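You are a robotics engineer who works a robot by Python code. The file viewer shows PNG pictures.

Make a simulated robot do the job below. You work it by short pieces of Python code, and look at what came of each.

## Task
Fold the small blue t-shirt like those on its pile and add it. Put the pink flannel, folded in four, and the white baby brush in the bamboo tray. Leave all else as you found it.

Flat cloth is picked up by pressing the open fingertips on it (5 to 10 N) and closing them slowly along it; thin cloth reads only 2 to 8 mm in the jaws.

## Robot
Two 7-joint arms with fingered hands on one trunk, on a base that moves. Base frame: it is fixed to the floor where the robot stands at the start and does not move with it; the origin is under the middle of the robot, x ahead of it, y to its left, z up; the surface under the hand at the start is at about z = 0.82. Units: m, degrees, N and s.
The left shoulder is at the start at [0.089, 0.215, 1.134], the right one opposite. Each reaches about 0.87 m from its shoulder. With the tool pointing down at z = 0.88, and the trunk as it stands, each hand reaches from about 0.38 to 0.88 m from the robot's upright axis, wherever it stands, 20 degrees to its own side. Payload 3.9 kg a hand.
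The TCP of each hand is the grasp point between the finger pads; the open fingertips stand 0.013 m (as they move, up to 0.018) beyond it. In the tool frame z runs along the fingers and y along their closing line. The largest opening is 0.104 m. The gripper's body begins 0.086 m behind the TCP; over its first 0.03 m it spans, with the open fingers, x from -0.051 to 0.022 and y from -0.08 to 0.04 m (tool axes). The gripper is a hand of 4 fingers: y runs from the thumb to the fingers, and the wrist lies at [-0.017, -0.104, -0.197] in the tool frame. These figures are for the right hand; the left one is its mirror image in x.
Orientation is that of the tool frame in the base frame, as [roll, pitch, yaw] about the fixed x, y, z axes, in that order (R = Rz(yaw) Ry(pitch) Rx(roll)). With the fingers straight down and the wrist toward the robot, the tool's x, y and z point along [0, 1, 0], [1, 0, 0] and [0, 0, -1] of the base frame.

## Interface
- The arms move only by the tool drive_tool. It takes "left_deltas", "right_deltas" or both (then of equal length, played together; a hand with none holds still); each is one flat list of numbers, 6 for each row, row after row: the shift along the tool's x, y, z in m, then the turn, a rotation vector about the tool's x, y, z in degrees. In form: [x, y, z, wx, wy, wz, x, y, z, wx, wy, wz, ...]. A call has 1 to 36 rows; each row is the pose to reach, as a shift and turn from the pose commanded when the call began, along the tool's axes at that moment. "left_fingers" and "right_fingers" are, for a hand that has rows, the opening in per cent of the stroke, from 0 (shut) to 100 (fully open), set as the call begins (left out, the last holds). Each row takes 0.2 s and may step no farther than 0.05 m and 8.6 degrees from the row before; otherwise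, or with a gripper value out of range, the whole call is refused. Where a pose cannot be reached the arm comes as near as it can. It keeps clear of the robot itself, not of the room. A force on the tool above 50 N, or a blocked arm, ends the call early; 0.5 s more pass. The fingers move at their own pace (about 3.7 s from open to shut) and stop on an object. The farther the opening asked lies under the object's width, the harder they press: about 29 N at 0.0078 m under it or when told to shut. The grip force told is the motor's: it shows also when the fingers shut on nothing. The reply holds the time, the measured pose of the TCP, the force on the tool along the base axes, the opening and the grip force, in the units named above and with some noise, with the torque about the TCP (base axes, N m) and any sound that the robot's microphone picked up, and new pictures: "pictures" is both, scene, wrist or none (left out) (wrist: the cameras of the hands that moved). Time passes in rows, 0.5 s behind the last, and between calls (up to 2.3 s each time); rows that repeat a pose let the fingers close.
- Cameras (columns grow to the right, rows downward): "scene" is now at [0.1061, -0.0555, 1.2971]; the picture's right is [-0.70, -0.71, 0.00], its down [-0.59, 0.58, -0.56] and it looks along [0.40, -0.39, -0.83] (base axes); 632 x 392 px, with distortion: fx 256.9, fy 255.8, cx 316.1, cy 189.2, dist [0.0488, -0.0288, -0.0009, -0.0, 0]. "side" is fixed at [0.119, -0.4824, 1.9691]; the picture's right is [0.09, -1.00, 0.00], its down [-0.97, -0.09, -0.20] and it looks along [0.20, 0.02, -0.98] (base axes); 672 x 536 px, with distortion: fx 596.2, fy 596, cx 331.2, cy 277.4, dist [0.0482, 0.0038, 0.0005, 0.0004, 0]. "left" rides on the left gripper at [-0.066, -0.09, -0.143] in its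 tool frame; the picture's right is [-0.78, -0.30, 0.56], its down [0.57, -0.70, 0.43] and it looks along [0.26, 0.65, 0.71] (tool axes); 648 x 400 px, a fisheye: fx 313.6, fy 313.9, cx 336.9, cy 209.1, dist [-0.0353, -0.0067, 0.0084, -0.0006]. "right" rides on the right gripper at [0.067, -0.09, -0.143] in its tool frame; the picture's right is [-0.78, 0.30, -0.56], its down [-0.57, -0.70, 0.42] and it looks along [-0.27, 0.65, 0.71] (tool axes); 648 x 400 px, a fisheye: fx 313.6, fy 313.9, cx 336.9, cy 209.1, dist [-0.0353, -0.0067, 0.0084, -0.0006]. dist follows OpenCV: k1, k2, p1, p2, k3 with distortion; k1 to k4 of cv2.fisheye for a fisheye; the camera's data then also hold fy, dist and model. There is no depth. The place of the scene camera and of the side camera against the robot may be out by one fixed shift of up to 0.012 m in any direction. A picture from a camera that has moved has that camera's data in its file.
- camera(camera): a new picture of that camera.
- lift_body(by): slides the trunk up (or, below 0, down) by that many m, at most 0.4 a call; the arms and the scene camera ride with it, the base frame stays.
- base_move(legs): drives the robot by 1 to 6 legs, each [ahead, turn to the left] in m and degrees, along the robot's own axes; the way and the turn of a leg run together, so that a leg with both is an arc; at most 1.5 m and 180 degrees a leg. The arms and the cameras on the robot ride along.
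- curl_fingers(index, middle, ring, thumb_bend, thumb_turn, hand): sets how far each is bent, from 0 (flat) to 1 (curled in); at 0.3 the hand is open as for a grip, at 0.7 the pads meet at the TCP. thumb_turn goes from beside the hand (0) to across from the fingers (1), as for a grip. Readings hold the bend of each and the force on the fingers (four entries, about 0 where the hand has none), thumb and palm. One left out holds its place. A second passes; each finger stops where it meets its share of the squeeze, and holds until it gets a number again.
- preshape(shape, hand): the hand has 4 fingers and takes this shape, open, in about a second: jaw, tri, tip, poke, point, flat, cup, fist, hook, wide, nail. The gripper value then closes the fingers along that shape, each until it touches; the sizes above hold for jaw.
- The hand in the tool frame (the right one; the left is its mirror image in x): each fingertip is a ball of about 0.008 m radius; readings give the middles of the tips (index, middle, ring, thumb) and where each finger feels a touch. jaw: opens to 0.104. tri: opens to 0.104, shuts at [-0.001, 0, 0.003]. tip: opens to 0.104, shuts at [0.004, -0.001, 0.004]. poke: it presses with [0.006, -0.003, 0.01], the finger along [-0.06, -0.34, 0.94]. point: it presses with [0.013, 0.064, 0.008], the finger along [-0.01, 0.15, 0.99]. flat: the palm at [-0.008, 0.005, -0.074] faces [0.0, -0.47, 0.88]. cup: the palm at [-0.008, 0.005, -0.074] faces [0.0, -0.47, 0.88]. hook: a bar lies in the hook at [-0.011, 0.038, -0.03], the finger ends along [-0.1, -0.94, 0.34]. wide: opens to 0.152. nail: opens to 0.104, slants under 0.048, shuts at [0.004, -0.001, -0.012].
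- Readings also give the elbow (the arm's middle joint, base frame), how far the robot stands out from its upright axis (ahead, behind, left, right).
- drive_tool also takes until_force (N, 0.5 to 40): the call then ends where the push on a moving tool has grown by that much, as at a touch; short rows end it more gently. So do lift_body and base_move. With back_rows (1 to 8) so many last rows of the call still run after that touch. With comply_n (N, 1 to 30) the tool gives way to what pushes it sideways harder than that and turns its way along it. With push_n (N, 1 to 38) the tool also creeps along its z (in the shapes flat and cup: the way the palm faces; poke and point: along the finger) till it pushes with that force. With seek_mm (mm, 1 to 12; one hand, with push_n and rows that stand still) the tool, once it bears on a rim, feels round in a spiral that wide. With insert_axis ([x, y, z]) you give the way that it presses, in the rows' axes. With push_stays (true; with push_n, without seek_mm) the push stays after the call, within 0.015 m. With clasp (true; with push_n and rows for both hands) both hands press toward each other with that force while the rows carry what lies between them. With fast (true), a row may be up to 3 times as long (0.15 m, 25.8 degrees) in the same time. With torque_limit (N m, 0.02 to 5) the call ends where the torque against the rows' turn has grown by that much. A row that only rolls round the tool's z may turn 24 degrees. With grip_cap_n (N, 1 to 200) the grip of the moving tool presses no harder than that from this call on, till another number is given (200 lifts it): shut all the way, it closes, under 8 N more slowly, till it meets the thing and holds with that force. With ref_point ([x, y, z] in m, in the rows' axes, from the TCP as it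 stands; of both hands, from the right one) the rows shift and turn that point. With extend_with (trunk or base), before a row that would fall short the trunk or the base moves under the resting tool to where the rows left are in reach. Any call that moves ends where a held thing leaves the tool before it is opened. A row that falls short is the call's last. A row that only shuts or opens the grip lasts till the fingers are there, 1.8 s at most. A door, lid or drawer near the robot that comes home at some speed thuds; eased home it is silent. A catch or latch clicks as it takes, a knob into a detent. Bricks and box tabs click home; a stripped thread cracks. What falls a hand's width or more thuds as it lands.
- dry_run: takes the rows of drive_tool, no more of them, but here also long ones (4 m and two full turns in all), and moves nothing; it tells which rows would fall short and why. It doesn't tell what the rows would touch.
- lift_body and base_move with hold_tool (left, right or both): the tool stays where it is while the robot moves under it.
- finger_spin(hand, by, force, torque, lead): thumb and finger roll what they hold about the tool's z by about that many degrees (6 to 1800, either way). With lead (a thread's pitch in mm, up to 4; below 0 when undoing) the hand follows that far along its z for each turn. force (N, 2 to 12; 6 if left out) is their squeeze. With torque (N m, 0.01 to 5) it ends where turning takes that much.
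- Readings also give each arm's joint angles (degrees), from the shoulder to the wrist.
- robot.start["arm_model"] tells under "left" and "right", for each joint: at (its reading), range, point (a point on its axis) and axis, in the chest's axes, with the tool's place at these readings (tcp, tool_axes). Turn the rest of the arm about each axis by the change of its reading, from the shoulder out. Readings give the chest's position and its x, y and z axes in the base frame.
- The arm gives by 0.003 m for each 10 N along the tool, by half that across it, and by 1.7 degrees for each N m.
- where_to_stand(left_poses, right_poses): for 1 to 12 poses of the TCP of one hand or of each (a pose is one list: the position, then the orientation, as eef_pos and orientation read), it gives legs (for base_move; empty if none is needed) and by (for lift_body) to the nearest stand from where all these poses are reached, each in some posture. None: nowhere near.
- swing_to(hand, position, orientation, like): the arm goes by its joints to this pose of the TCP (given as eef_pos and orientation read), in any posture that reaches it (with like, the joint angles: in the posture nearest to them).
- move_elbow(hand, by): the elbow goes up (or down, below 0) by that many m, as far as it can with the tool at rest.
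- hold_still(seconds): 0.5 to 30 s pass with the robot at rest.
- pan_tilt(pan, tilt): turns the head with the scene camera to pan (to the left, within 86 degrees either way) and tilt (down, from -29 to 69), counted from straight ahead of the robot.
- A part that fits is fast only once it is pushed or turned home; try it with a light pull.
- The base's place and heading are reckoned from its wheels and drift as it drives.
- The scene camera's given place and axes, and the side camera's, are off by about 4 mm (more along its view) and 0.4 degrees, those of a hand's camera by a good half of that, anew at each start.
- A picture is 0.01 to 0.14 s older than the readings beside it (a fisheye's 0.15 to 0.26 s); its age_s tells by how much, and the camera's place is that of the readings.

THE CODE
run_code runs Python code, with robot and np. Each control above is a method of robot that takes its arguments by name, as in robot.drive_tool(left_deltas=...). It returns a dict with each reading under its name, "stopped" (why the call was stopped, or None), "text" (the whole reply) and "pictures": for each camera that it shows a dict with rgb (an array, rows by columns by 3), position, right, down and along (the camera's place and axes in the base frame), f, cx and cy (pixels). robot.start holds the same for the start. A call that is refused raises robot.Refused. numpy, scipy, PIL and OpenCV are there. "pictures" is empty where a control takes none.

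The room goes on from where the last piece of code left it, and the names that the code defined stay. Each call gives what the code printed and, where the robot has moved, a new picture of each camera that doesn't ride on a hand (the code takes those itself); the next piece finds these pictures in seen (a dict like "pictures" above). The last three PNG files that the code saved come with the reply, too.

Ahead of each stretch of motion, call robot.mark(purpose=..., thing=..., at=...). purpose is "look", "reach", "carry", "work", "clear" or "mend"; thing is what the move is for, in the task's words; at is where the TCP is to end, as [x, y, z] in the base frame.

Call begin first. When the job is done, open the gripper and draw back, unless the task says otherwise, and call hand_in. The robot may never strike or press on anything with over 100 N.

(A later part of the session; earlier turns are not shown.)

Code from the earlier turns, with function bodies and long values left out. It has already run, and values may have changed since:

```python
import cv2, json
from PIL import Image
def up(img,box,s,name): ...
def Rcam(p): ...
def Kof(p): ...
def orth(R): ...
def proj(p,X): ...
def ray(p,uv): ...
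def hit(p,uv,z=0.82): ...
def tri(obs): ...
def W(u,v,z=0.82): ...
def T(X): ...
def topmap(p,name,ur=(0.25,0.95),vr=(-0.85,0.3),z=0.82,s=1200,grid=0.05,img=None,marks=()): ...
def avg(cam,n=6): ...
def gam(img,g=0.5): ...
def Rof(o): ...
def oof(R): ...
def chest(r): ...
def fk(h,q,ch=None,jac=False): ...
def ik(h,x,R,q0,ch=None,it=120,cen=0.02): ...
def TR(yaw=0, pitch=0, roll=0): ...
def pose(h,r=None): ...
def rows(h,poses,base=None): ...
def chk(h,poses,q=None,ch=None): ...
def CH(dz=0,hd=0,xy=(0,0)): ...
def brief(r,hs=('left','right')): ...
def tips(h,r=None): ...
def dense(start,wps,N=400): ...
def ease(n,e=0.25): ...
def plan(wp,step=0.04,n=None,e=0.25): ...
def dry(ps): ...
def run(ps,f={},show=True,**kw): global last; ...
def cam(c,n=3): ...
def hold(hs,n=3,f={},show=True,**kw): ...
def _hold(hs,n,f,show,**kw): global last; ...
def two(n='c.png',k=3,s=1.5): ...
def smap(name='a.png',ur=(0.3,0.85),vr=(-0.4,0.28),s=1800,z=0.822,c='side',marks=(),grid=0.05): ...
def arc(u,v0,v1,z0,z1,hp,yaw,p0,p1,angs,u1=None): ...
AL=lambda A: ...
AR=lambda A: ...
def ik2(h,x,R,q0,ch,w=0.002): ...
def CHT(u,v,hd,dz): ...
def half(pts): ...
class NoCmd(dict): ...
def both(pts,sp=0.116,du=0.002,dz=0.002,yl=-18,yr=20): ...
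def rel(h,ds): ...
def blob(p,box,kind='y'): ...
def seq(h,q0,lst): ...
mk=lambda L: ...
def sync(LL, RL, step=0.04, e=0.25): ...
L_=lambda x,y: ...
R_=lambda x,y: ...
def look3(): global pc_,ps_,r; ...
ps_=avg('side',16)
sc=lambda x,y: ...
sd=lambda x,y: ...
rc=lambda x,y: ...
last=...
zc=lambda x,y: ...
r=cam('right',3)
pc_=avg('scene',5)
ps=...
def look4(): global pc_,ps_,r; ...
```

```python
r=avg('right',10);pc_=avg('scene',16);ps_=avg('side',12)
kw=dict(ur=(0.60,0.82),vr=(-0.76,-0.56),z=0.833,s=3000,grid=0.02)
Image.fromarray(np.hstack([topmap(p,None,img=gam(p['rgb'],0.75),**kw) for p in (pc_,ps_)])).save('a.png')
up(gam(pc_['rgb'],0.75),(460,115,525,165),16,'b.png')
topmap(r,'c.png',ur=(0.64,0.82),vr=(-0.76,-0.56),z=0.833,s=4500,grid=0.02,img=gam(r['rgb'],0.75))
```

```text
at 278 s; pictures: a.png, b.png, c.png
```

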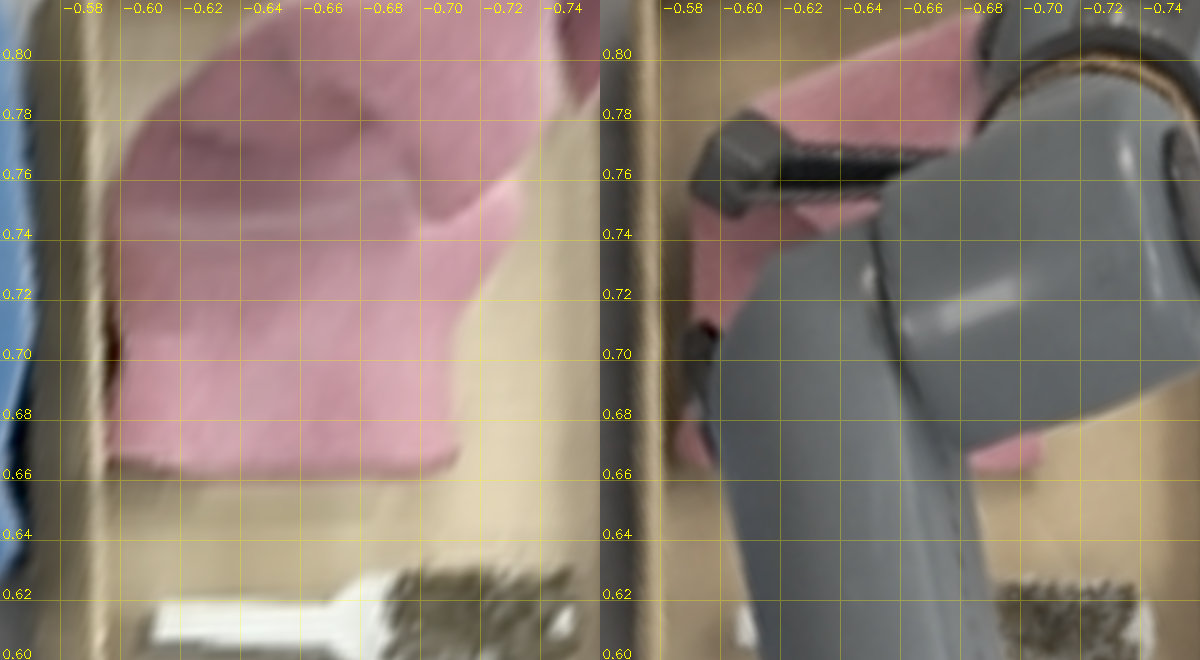

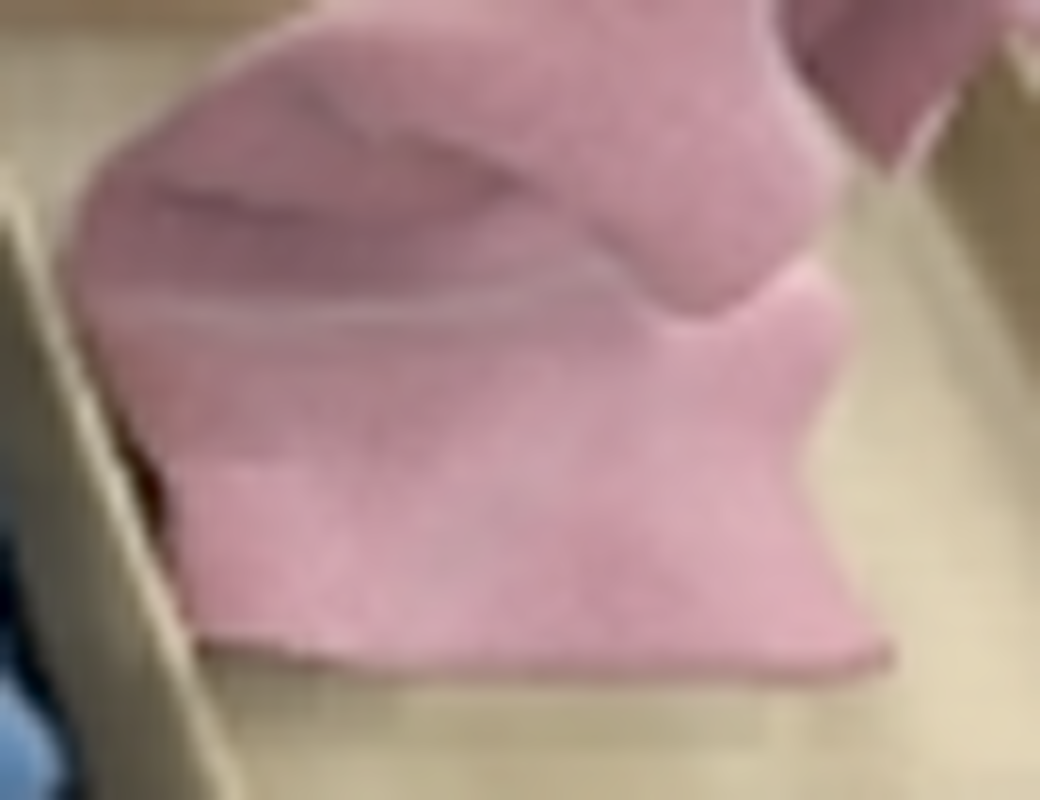

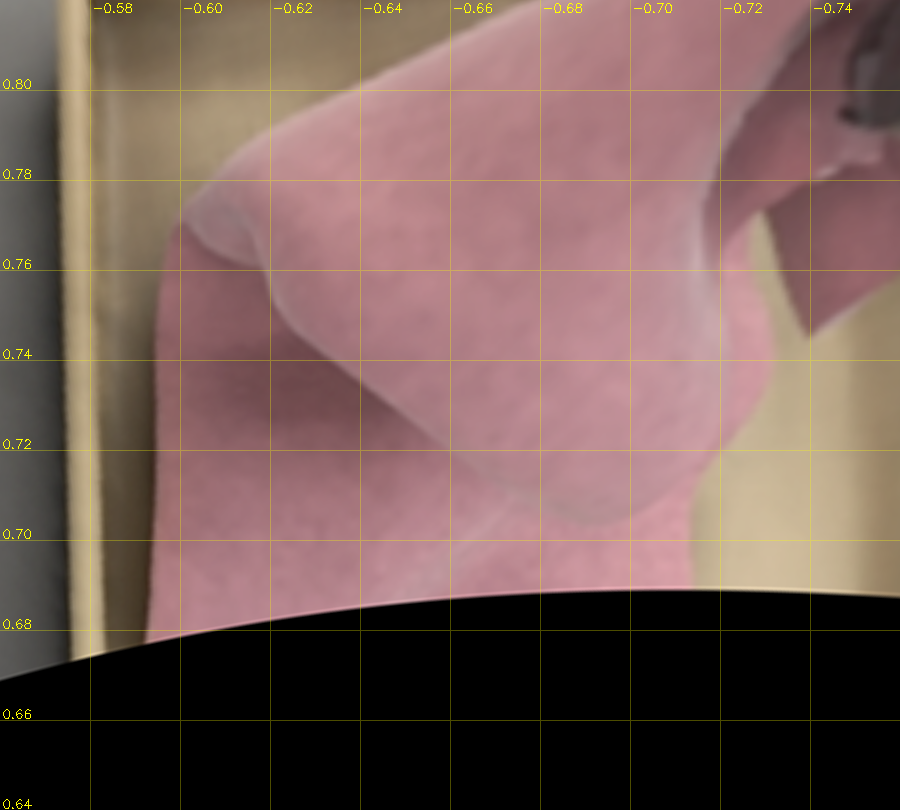

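```python
robot.mark(purpose="mend",thing="pink flannel: let it hang out and lay it anew",at=list(map(float,W(0.70,-0.69,1.095))))
ps=plan({'right':mk([((0.75,-0.69,0.99),(-25,10,0)),((0.725,-0.69,1.055),(-28,8,0)),((0.70,-0.69,1.095),(-28,6,0))])},step=0.022)
if dry(ps): run(ps)
r=cam('right',4);Image.fromarray(gam(r['rgb'],0.8)).resize((1296,800),Image.BICUBIC).save('c.png')
pc_=avg('scene',8);up(gam(pc_['rgb'],0.75),(450,30,620,195),6,'b.png')
ps_=avg('side',6);up(gam(ps_['rgb'],0.75),(450,140,650,330),5,'a.png')
```

```text
dry: every row is in reach
t 281.0 stopped: None chest z 1.2031
  right T [ 0.6992 -0.6904  1.0946] ori [173.8, -0.2, 45.1] F [-0.4, -0.3, -0.3] w 0.0 gf 29.1 ff [0.0, 0.0, 0.0, 0.0, 0.0, 0.1] q [ 47.  66. -29.  89.  47. -75.  45.] elb [ 0.25 -0.67  1.16]
   | right joints allow a turn about the tool's z of: [100.0, -80.0]
at 282 s; pictures: scene, side, c.png, b.png, a.png
```

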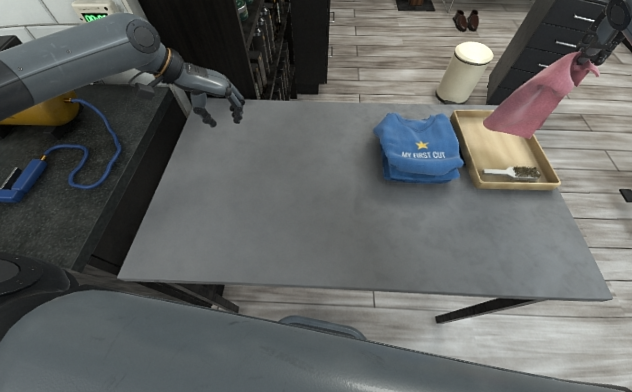

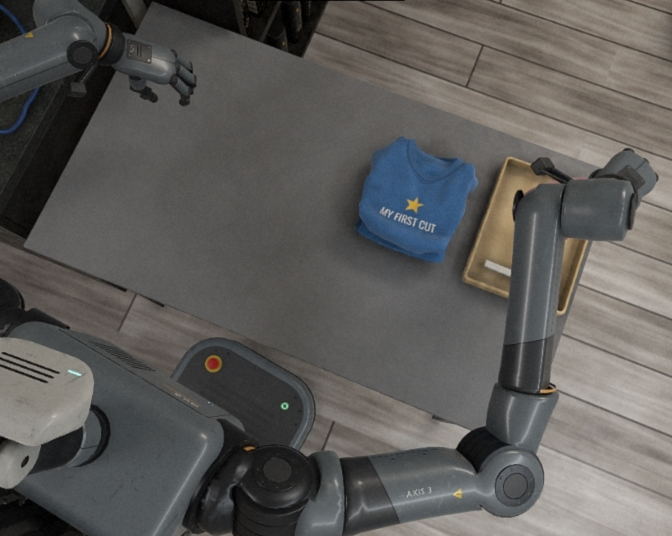

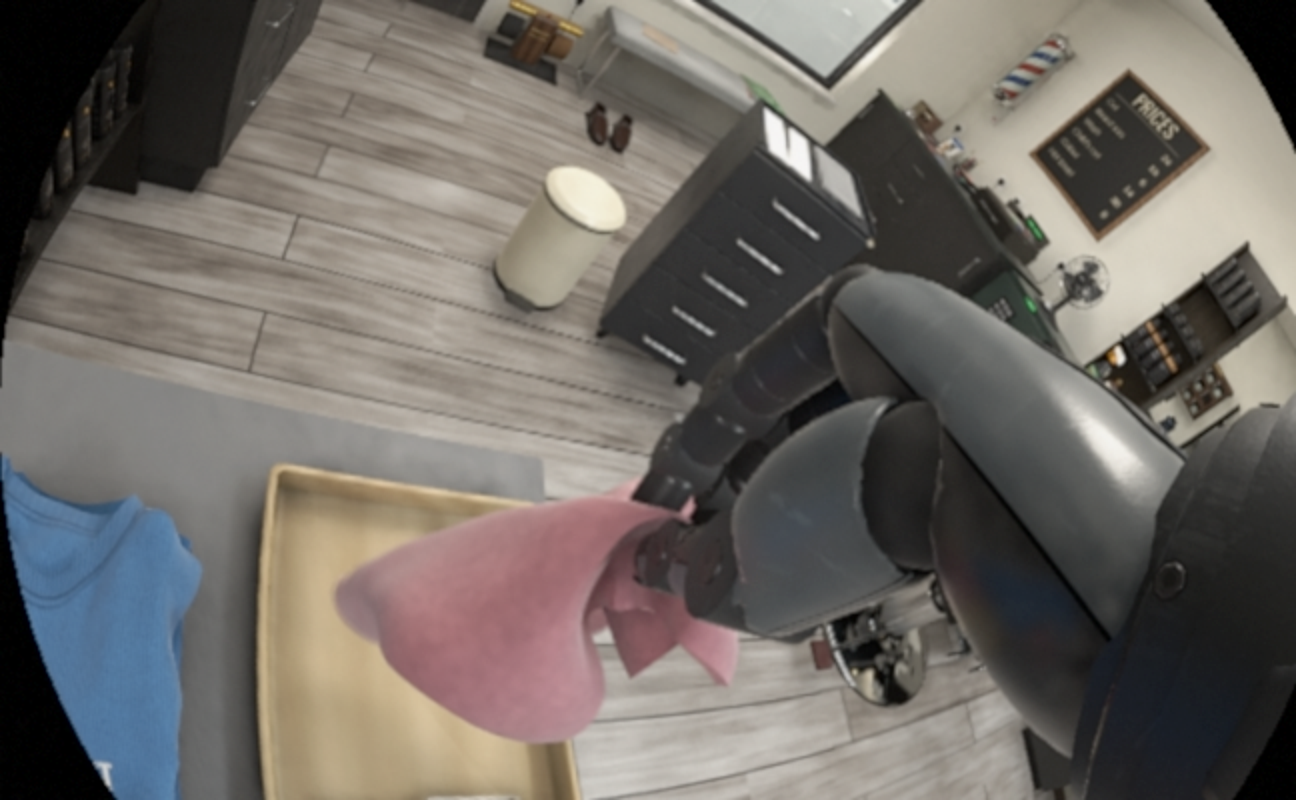

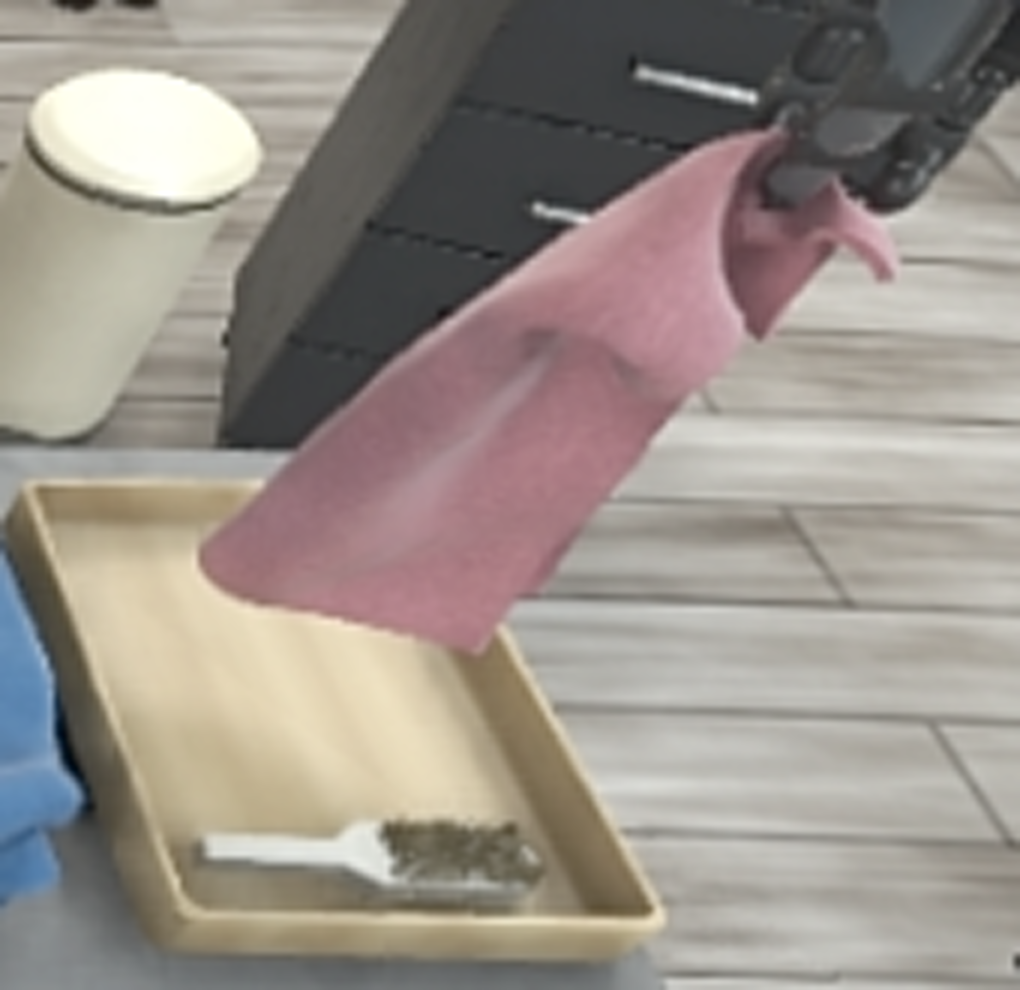

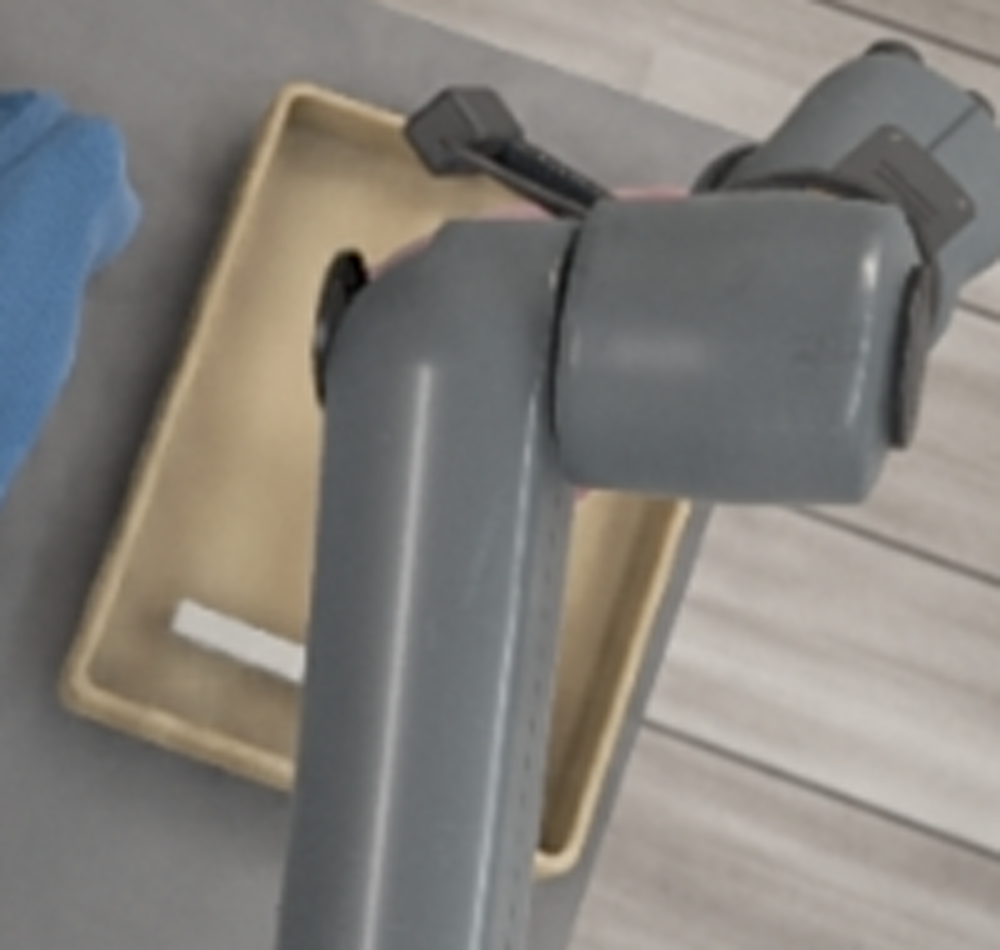

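```python
sc=lambda x,y:(450+x/6-0.5,30+y/6-0.5); sd=lambda x,y:(450+x/5-0.5,140+y/5-0.5); rc=lambda x,y:(x/2-0.5,y/2-0.5)
for nm,obs in [('BL',[(pc_,sc(200,562)),(r,rc(338,598))]),('BR',[(pc_,sc(480,655)),(ps_,sd(578,497))]),('TL',[(pc_,sc(680,398)),(r,rc(555,740))]),('c2',[(pc_,sc(760,340)),(r,rc(632,676))]),('c1',[(pc_,sc(890,280)),(r,rc(727,685))])]:
    X,e=tri(obs);print(nm,T(X).round(3),e)
for z in (0.86,0.87,0.88,0.89,0.9):print(z,T(hit(pc_,sc(480,655),z)).round(3),T(hit(pc_,sc(525,598),z)).round(3))
l=avg('left',4);Image.fromarray(gam(l['rgb'],0.8)).resize((1296,800),Image.BICUBIC).save('c.png')
```

```text
BL [ 0.736 -0.621  0.882] [0.0023, 0.0023]
BR [ 0.692 -0.725  0.878] [0.0045, 0.0045]
TL [ 0.649 -0.67   1.042] [0.0028, 0.0028]
c2 [ 0.668 -0.697  1.052] [0.0019, 0.0019]
c1 [ 0.658 -0.709  1.083] [0.0019, 0.0019]
0.86 [[ 0.705 -0.745  0.86 ]] [[ 0.742 -0.78   0.86 ]]
0.87 [[ 0.695 -0.735  0.87 ]] [[ 0.732 -0.769  0.87 ]]
0.88 [[ 0.686 -0.724  0.88 ]] [[ 0.721 -0.758  0.88 ]]
0.89 [[ 0.676 -0.714  0.89 ]] [[ 0.711 -0.746  0.89 ]]
0.9 [[ 0.666 -0.703  0.9  ]] [[ 0.7   -0.735  0.9  ]]
at 282 s; pictures: c.png
```

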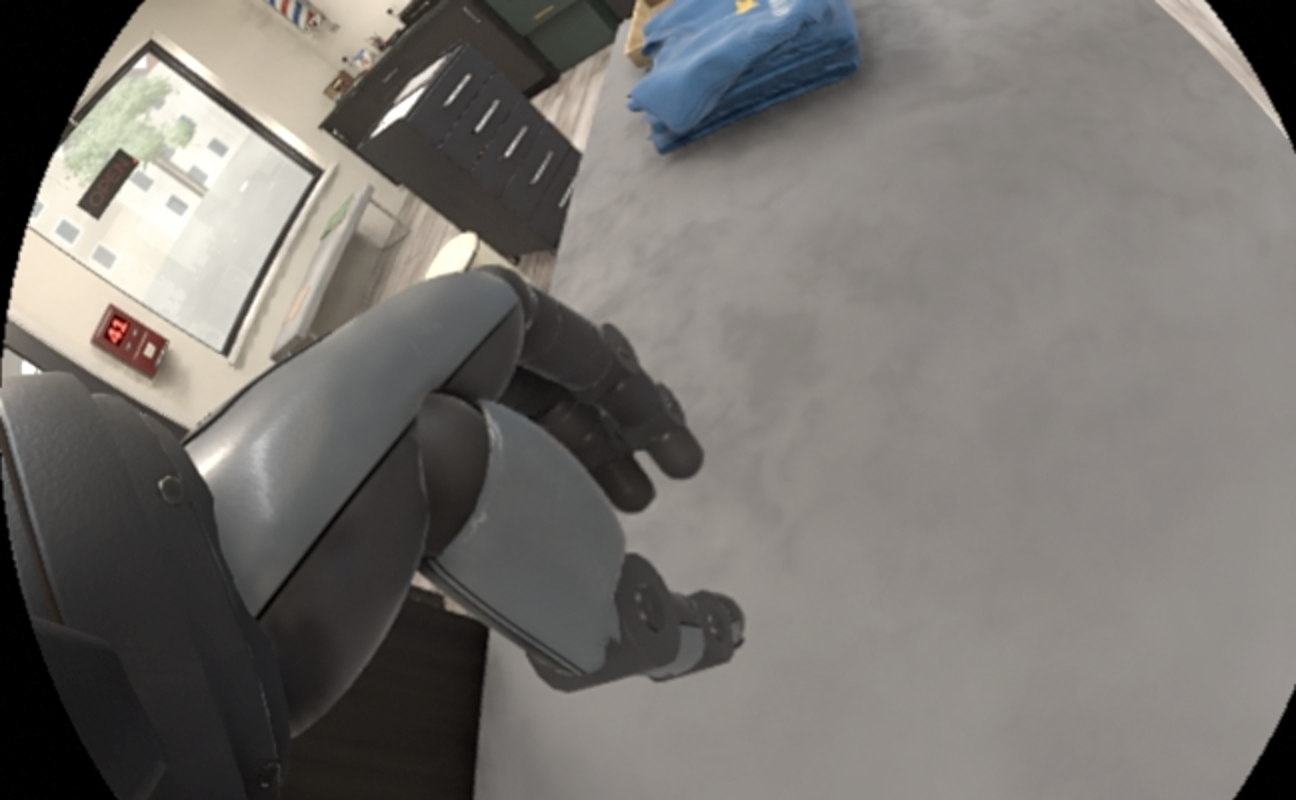

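```python
RL=[((0.655,-0.688,1.093),(-20,0,0)),((0.628,-0.687,1.08),(-14,-6,0)),((0.652,-0.687,1.047),(-13,-6,0)),((0.70,-0.688,1.022),(-13,-3,0)),((0.76,-0.69,0.982),(-14,6,0)),((0.818,-0.692,0.93),(-16,16,0))]
ps=plan({'right':mk(RL)},step=0.026,e=0.2);print(len(ps['right']))
robot.mark(purpose="mend",thing="pink flannel: lay its lower half flat in the tray",at=list(map(float,W(0.818,-0.692,0.93))))
if dry(ps): run(ps)
r=cam('right',4);Image.fromarray(gam(r['rgb'],0.8)).resize((1296,800),Image.BICUBIC).save('c.png')
pc_=avg('scene',10);up(gam(pc_['rgb'],0.75),(445,75,565,195),9,'b.png')
ps_=avg('side',8)
kw=dict(ur=(0.58,0.83),vr=(-0.78,-0.56),z=0.83,s=2800,grid=0.02)
Image.fromarray(np.hstack([topmap(p,None,img=gam(p['rgb'],0.75),**kw) for p in (pc_,ps_)])).save('a.png')
```

```text
17
dry: every row is in reach
t 286.3 stopped: None chest z 1.2031
  right T [ 0.8171 -0.6915  0.9298] ori [164.3, 0.4, 57.5] F [-0.1, -0.1, 0.8] w 0.0 gf 28.5 ff [0.0, 0.0, 0.1, 0.0, 0.0, 0.0] q [ 52.  43. -38.  51.  38. -38.  28.] elb [ 0.32 -0.59  1.1 ]
   | right joints allow a turn about the tool's z of: [60.0, -20.0]
at 287 s; pictures: scene, side, c.png, b.png, a.png
```

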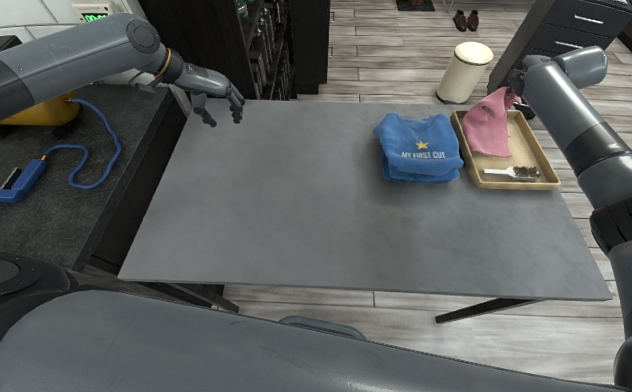

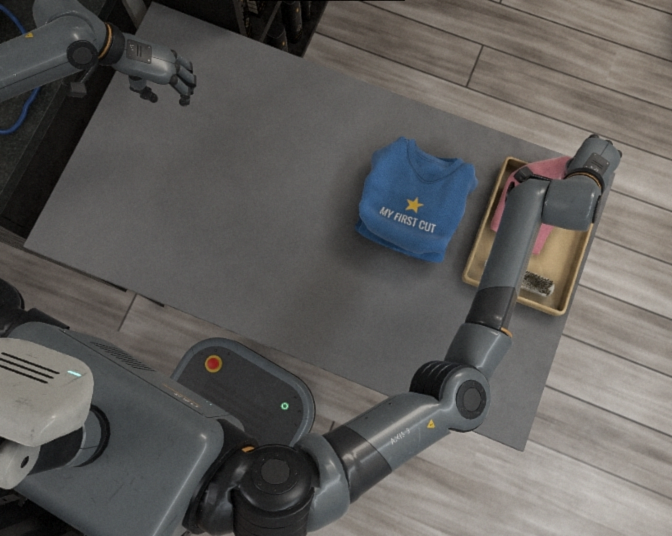

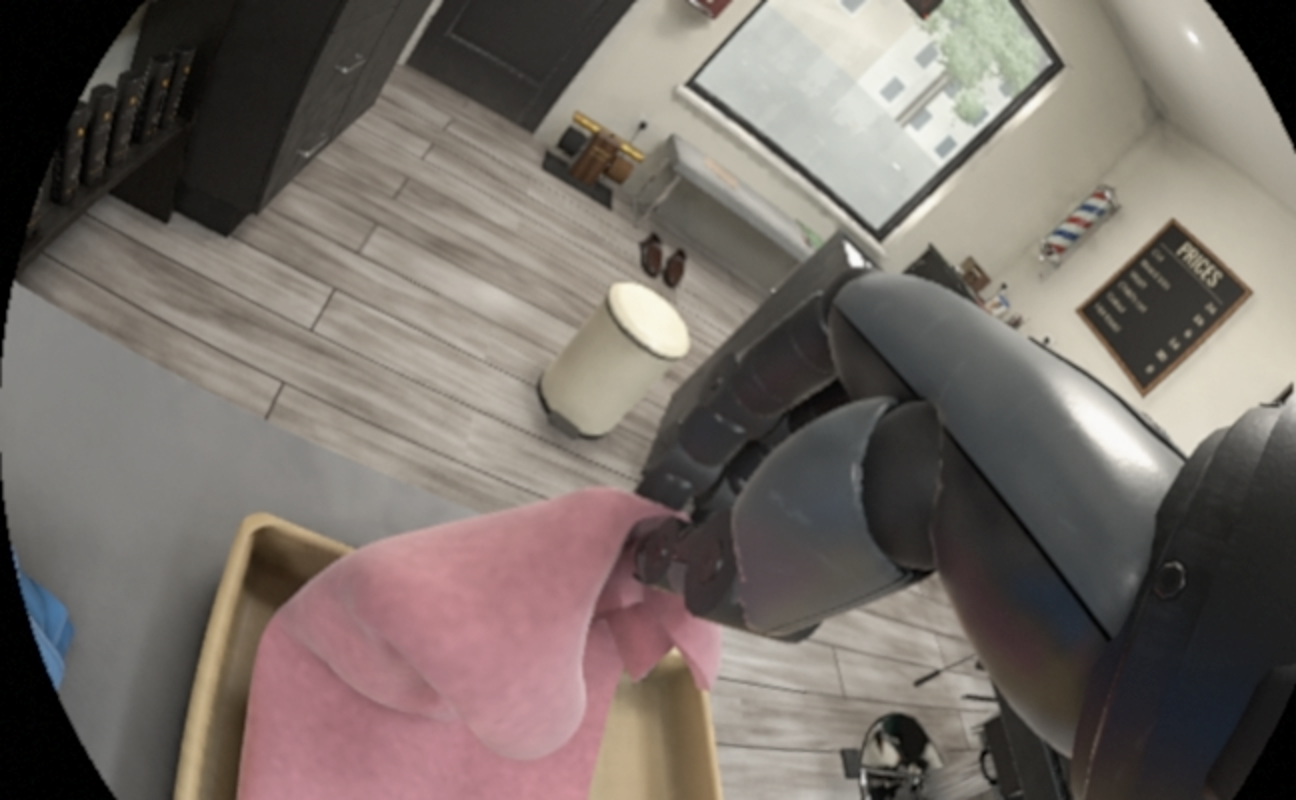

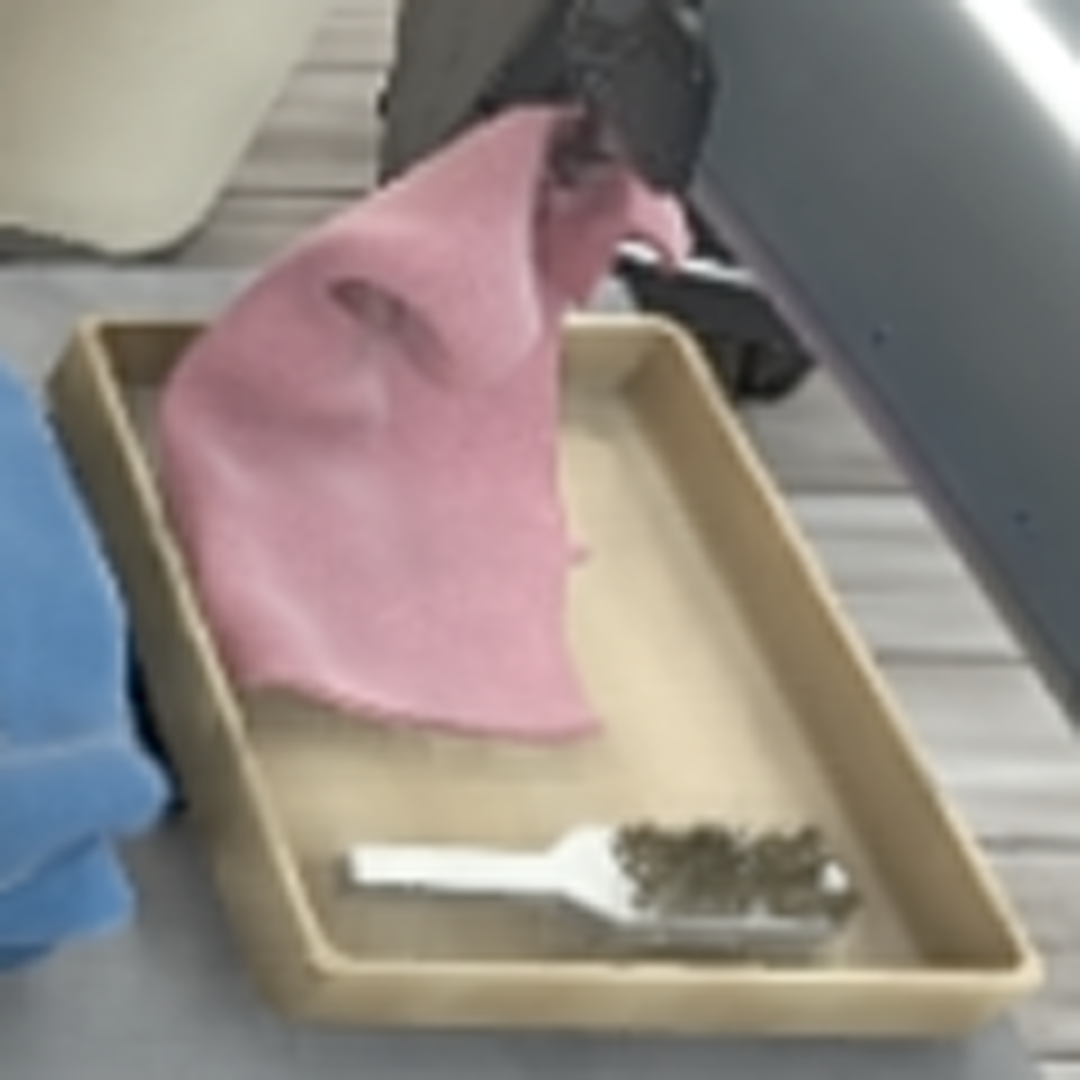

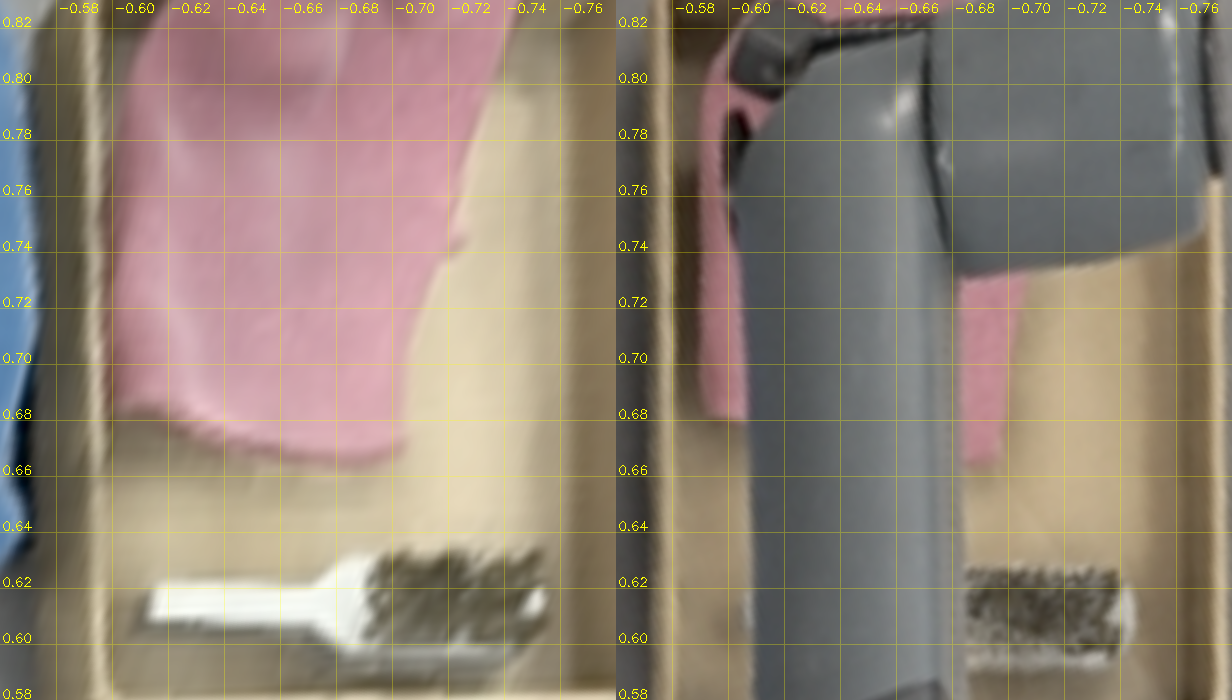

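```python
pc_old=dict(pc_);X_old=W(0.6992,-0.6904,1.0946)
old={'BL':(450+200/6-0.5,30+562/6-0.5),'BR':(450+480/6-0.5,30+655/6-0.5),'out':(450+530/6-0.5,30+596/6-0.5)}
RL=[((0.795,-0.691,0.995),(-18,14,0)),((0.745,-0.69,1.07),(-24,8,0)),((0.65,-0.69,1.105),(-28,6,0)),((0.53,-0.69,1.085),(-28,6,0))]
ps=plan({'right':mk(RL)},step=0.028,e=0.4);print(len(ps['right']))
robot.mark(purpose="mend",thing="pink flannel: let the tucked corner drop out",at=list(map(float,W(0.53,-0.69,1.085))))
seq('right',np.array(last['right_joint angles']),RL)
if dry(ps): run(ps)
r=cam('right',4);Image.fromarray(gam(r['rgb'],0.8)).resize((1296,800),Image.BICUBIC).save('c.png')
pc_=avg('scene',10);up(gam(pc_['rgb'],0.75),(480,70,632,220),7,'b.png')
ps_=avg('side',6);up(gam(ps_['rgb'],0.75),(440,200,620,380),5,'a.png')
```

```text
20
right (0.795, -0.691, 0.995) (-18, 14, 0) [ 50.  49. -35.  64.  39. -50.  32.] err 0.0000 0.0 elb [ 0.3  -0.61  1.12]
right (0.745, -0.69, 1.07) (-24, 8, 0) [ 51.  57. -30.  78.  43. -69.  38.] err 0.0000 0.0 elb [ 0.28 -0.64  1.14]
right (0.65, -0.69, 1.105) (-28, 6, 0) [ 36.  69. -18. 100.  48. -80.  46.] err 0.0000 0.0 elb [ 0.21 -0.68  1.15]
right (0.53, -0.69, 1.085) (-28, 6, 0) [  5.  64.  13. 123.  45. -87.  42.] err 0.0000 0.0 elb [ 0.11 -0.68  1.09]
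dry: every row is in reach
t 291.0 stopped: None chest z 1.2034
  right T [ 0.5295 -0.6906  1.0844] ori [173.8, -0.4, 45.2] F [-0.7, 0.2, -0.5] w 0.0 gf 29.3 ff [0.0, 0.1, 0.0, 0.0, 0.0, 0.1] q [ -3.  77.  14. 124.  52. -77.  50.] elb [ 0.08 -0.7   1.15]
   | right joints allow a turn about the tool's z of: [120.0, -210.0]
at 297 s; pictures: scene, side, c.png, b.png, a.png
```

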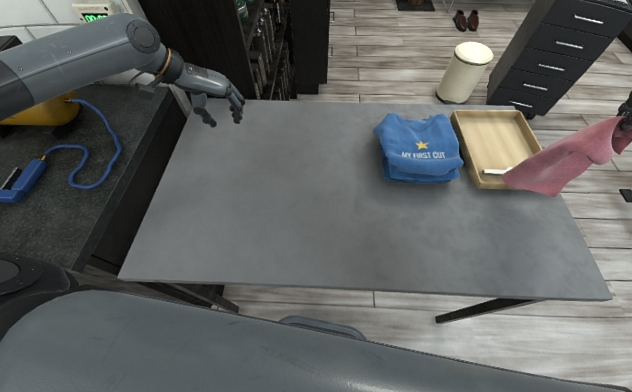

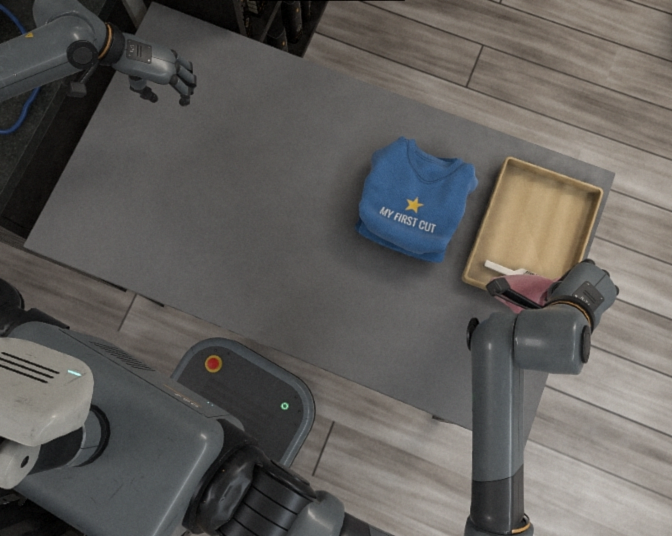

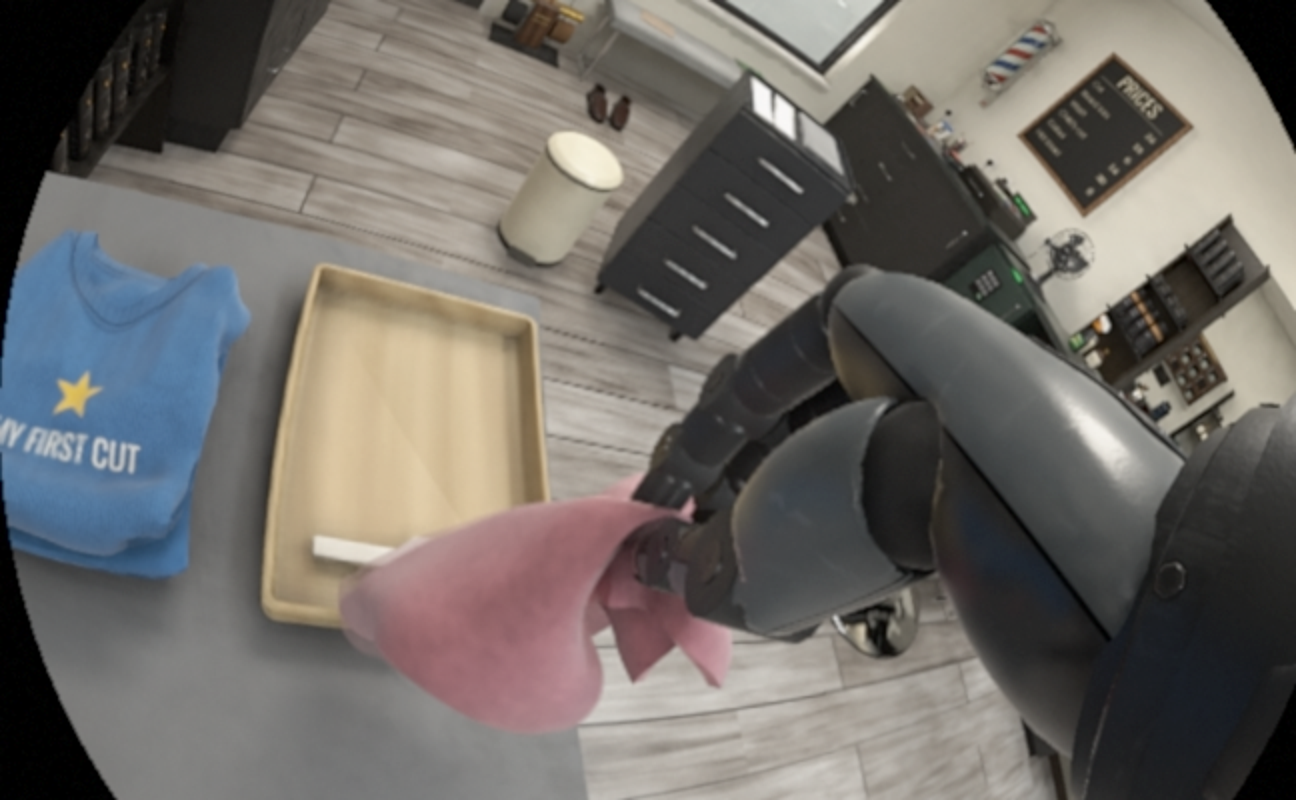

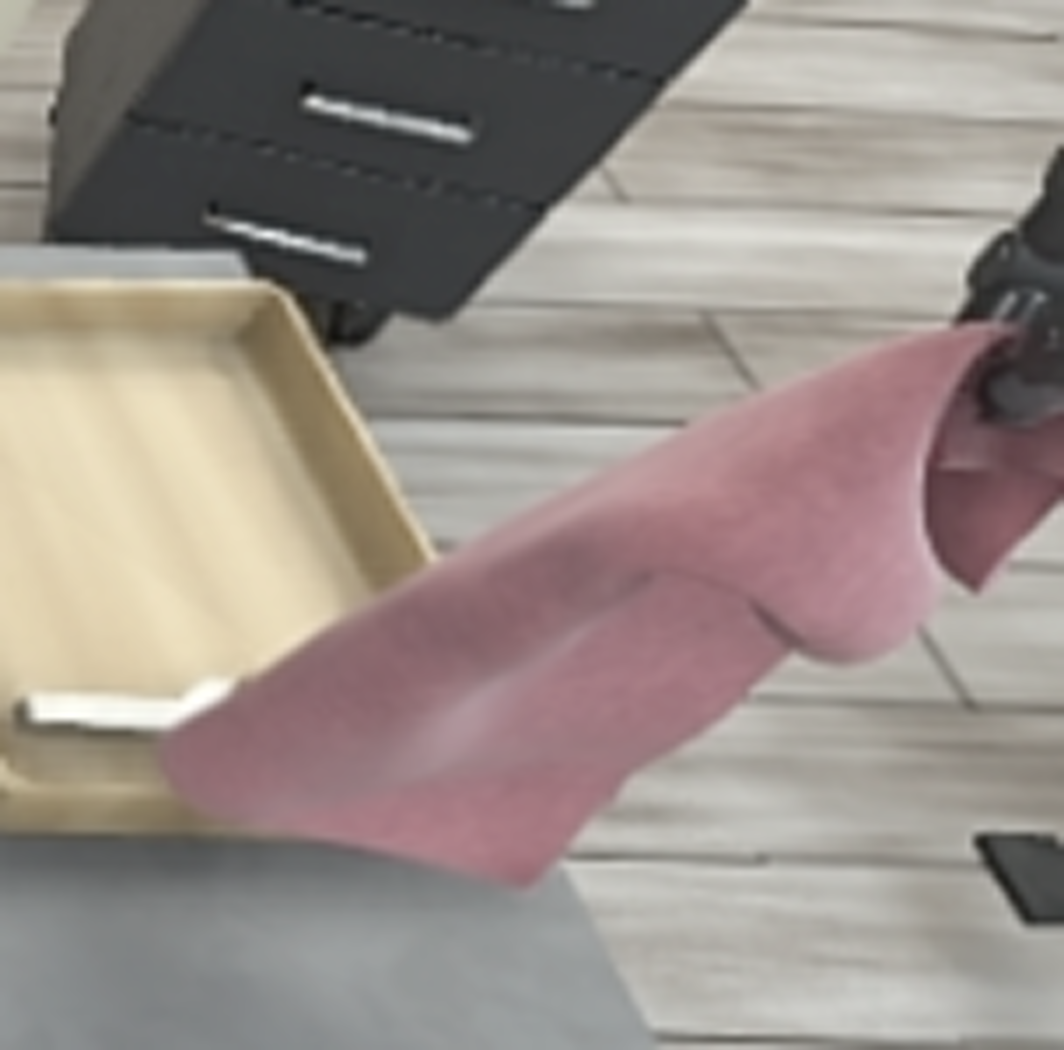

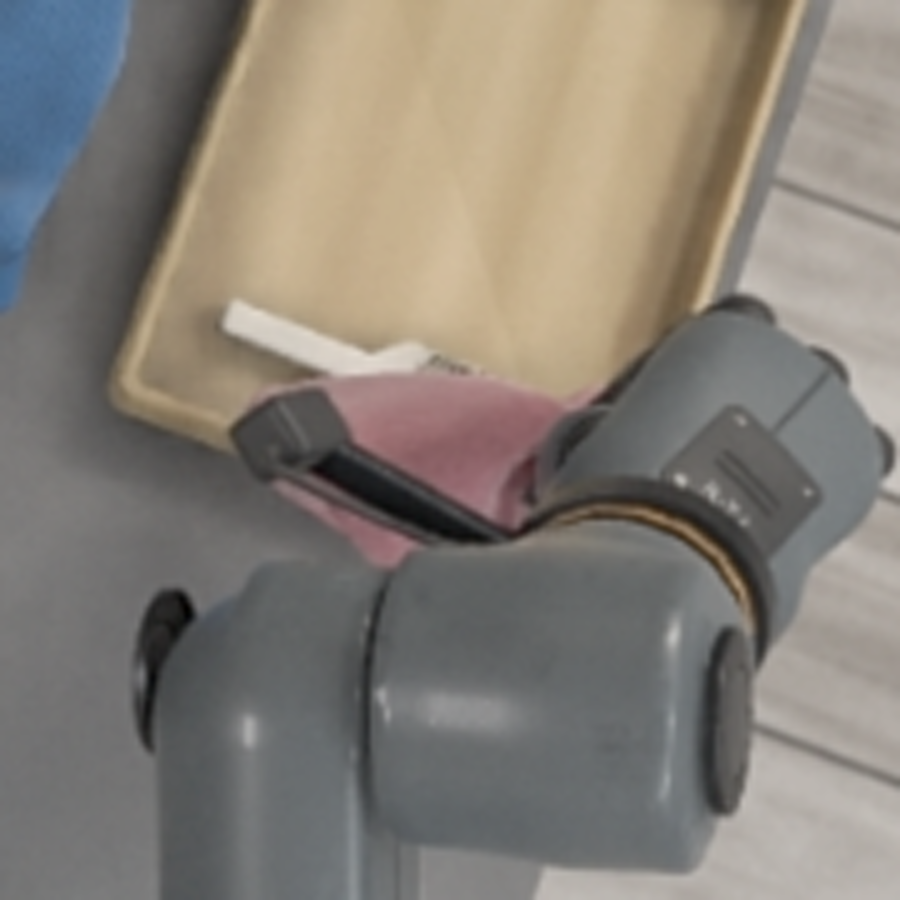

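```python
pc_=avg('scene',16)
dX=pose('right')[0]-X_old
im=cv2.resize(gam(pc_['rgb'],0.75)[135:210,490:600],None,fx=11,fy=11,interpolation=cv2.INTER_CUBIC)
Image.fromarray(im).save('a.png')
for z in (0.86,0.88,0.90,0.92,0.94):
    for k in ('out','BR'):
        X=hit(pc_old,old[k],z).reshape(3)+dX;q_=proj(pc_,X.reshape(1,3))[0]
        p_=(int((q_[0]+0.5-490)*11),int((q_[1]+0.5-135)*11))
        cv2.circle(im,p_,4,(0,0,255) if k=='out' else (0,255,0),-1);cv2.putText(im,'%.2f'%z,(p_[0]+5,p_[1]),0,0.45,(0,0,255) if k=='out' else (0,255,0),1)
Image.fromarray(im).save('b.png')
```

```text
at 297 s; pictures: a.png, b.png
```

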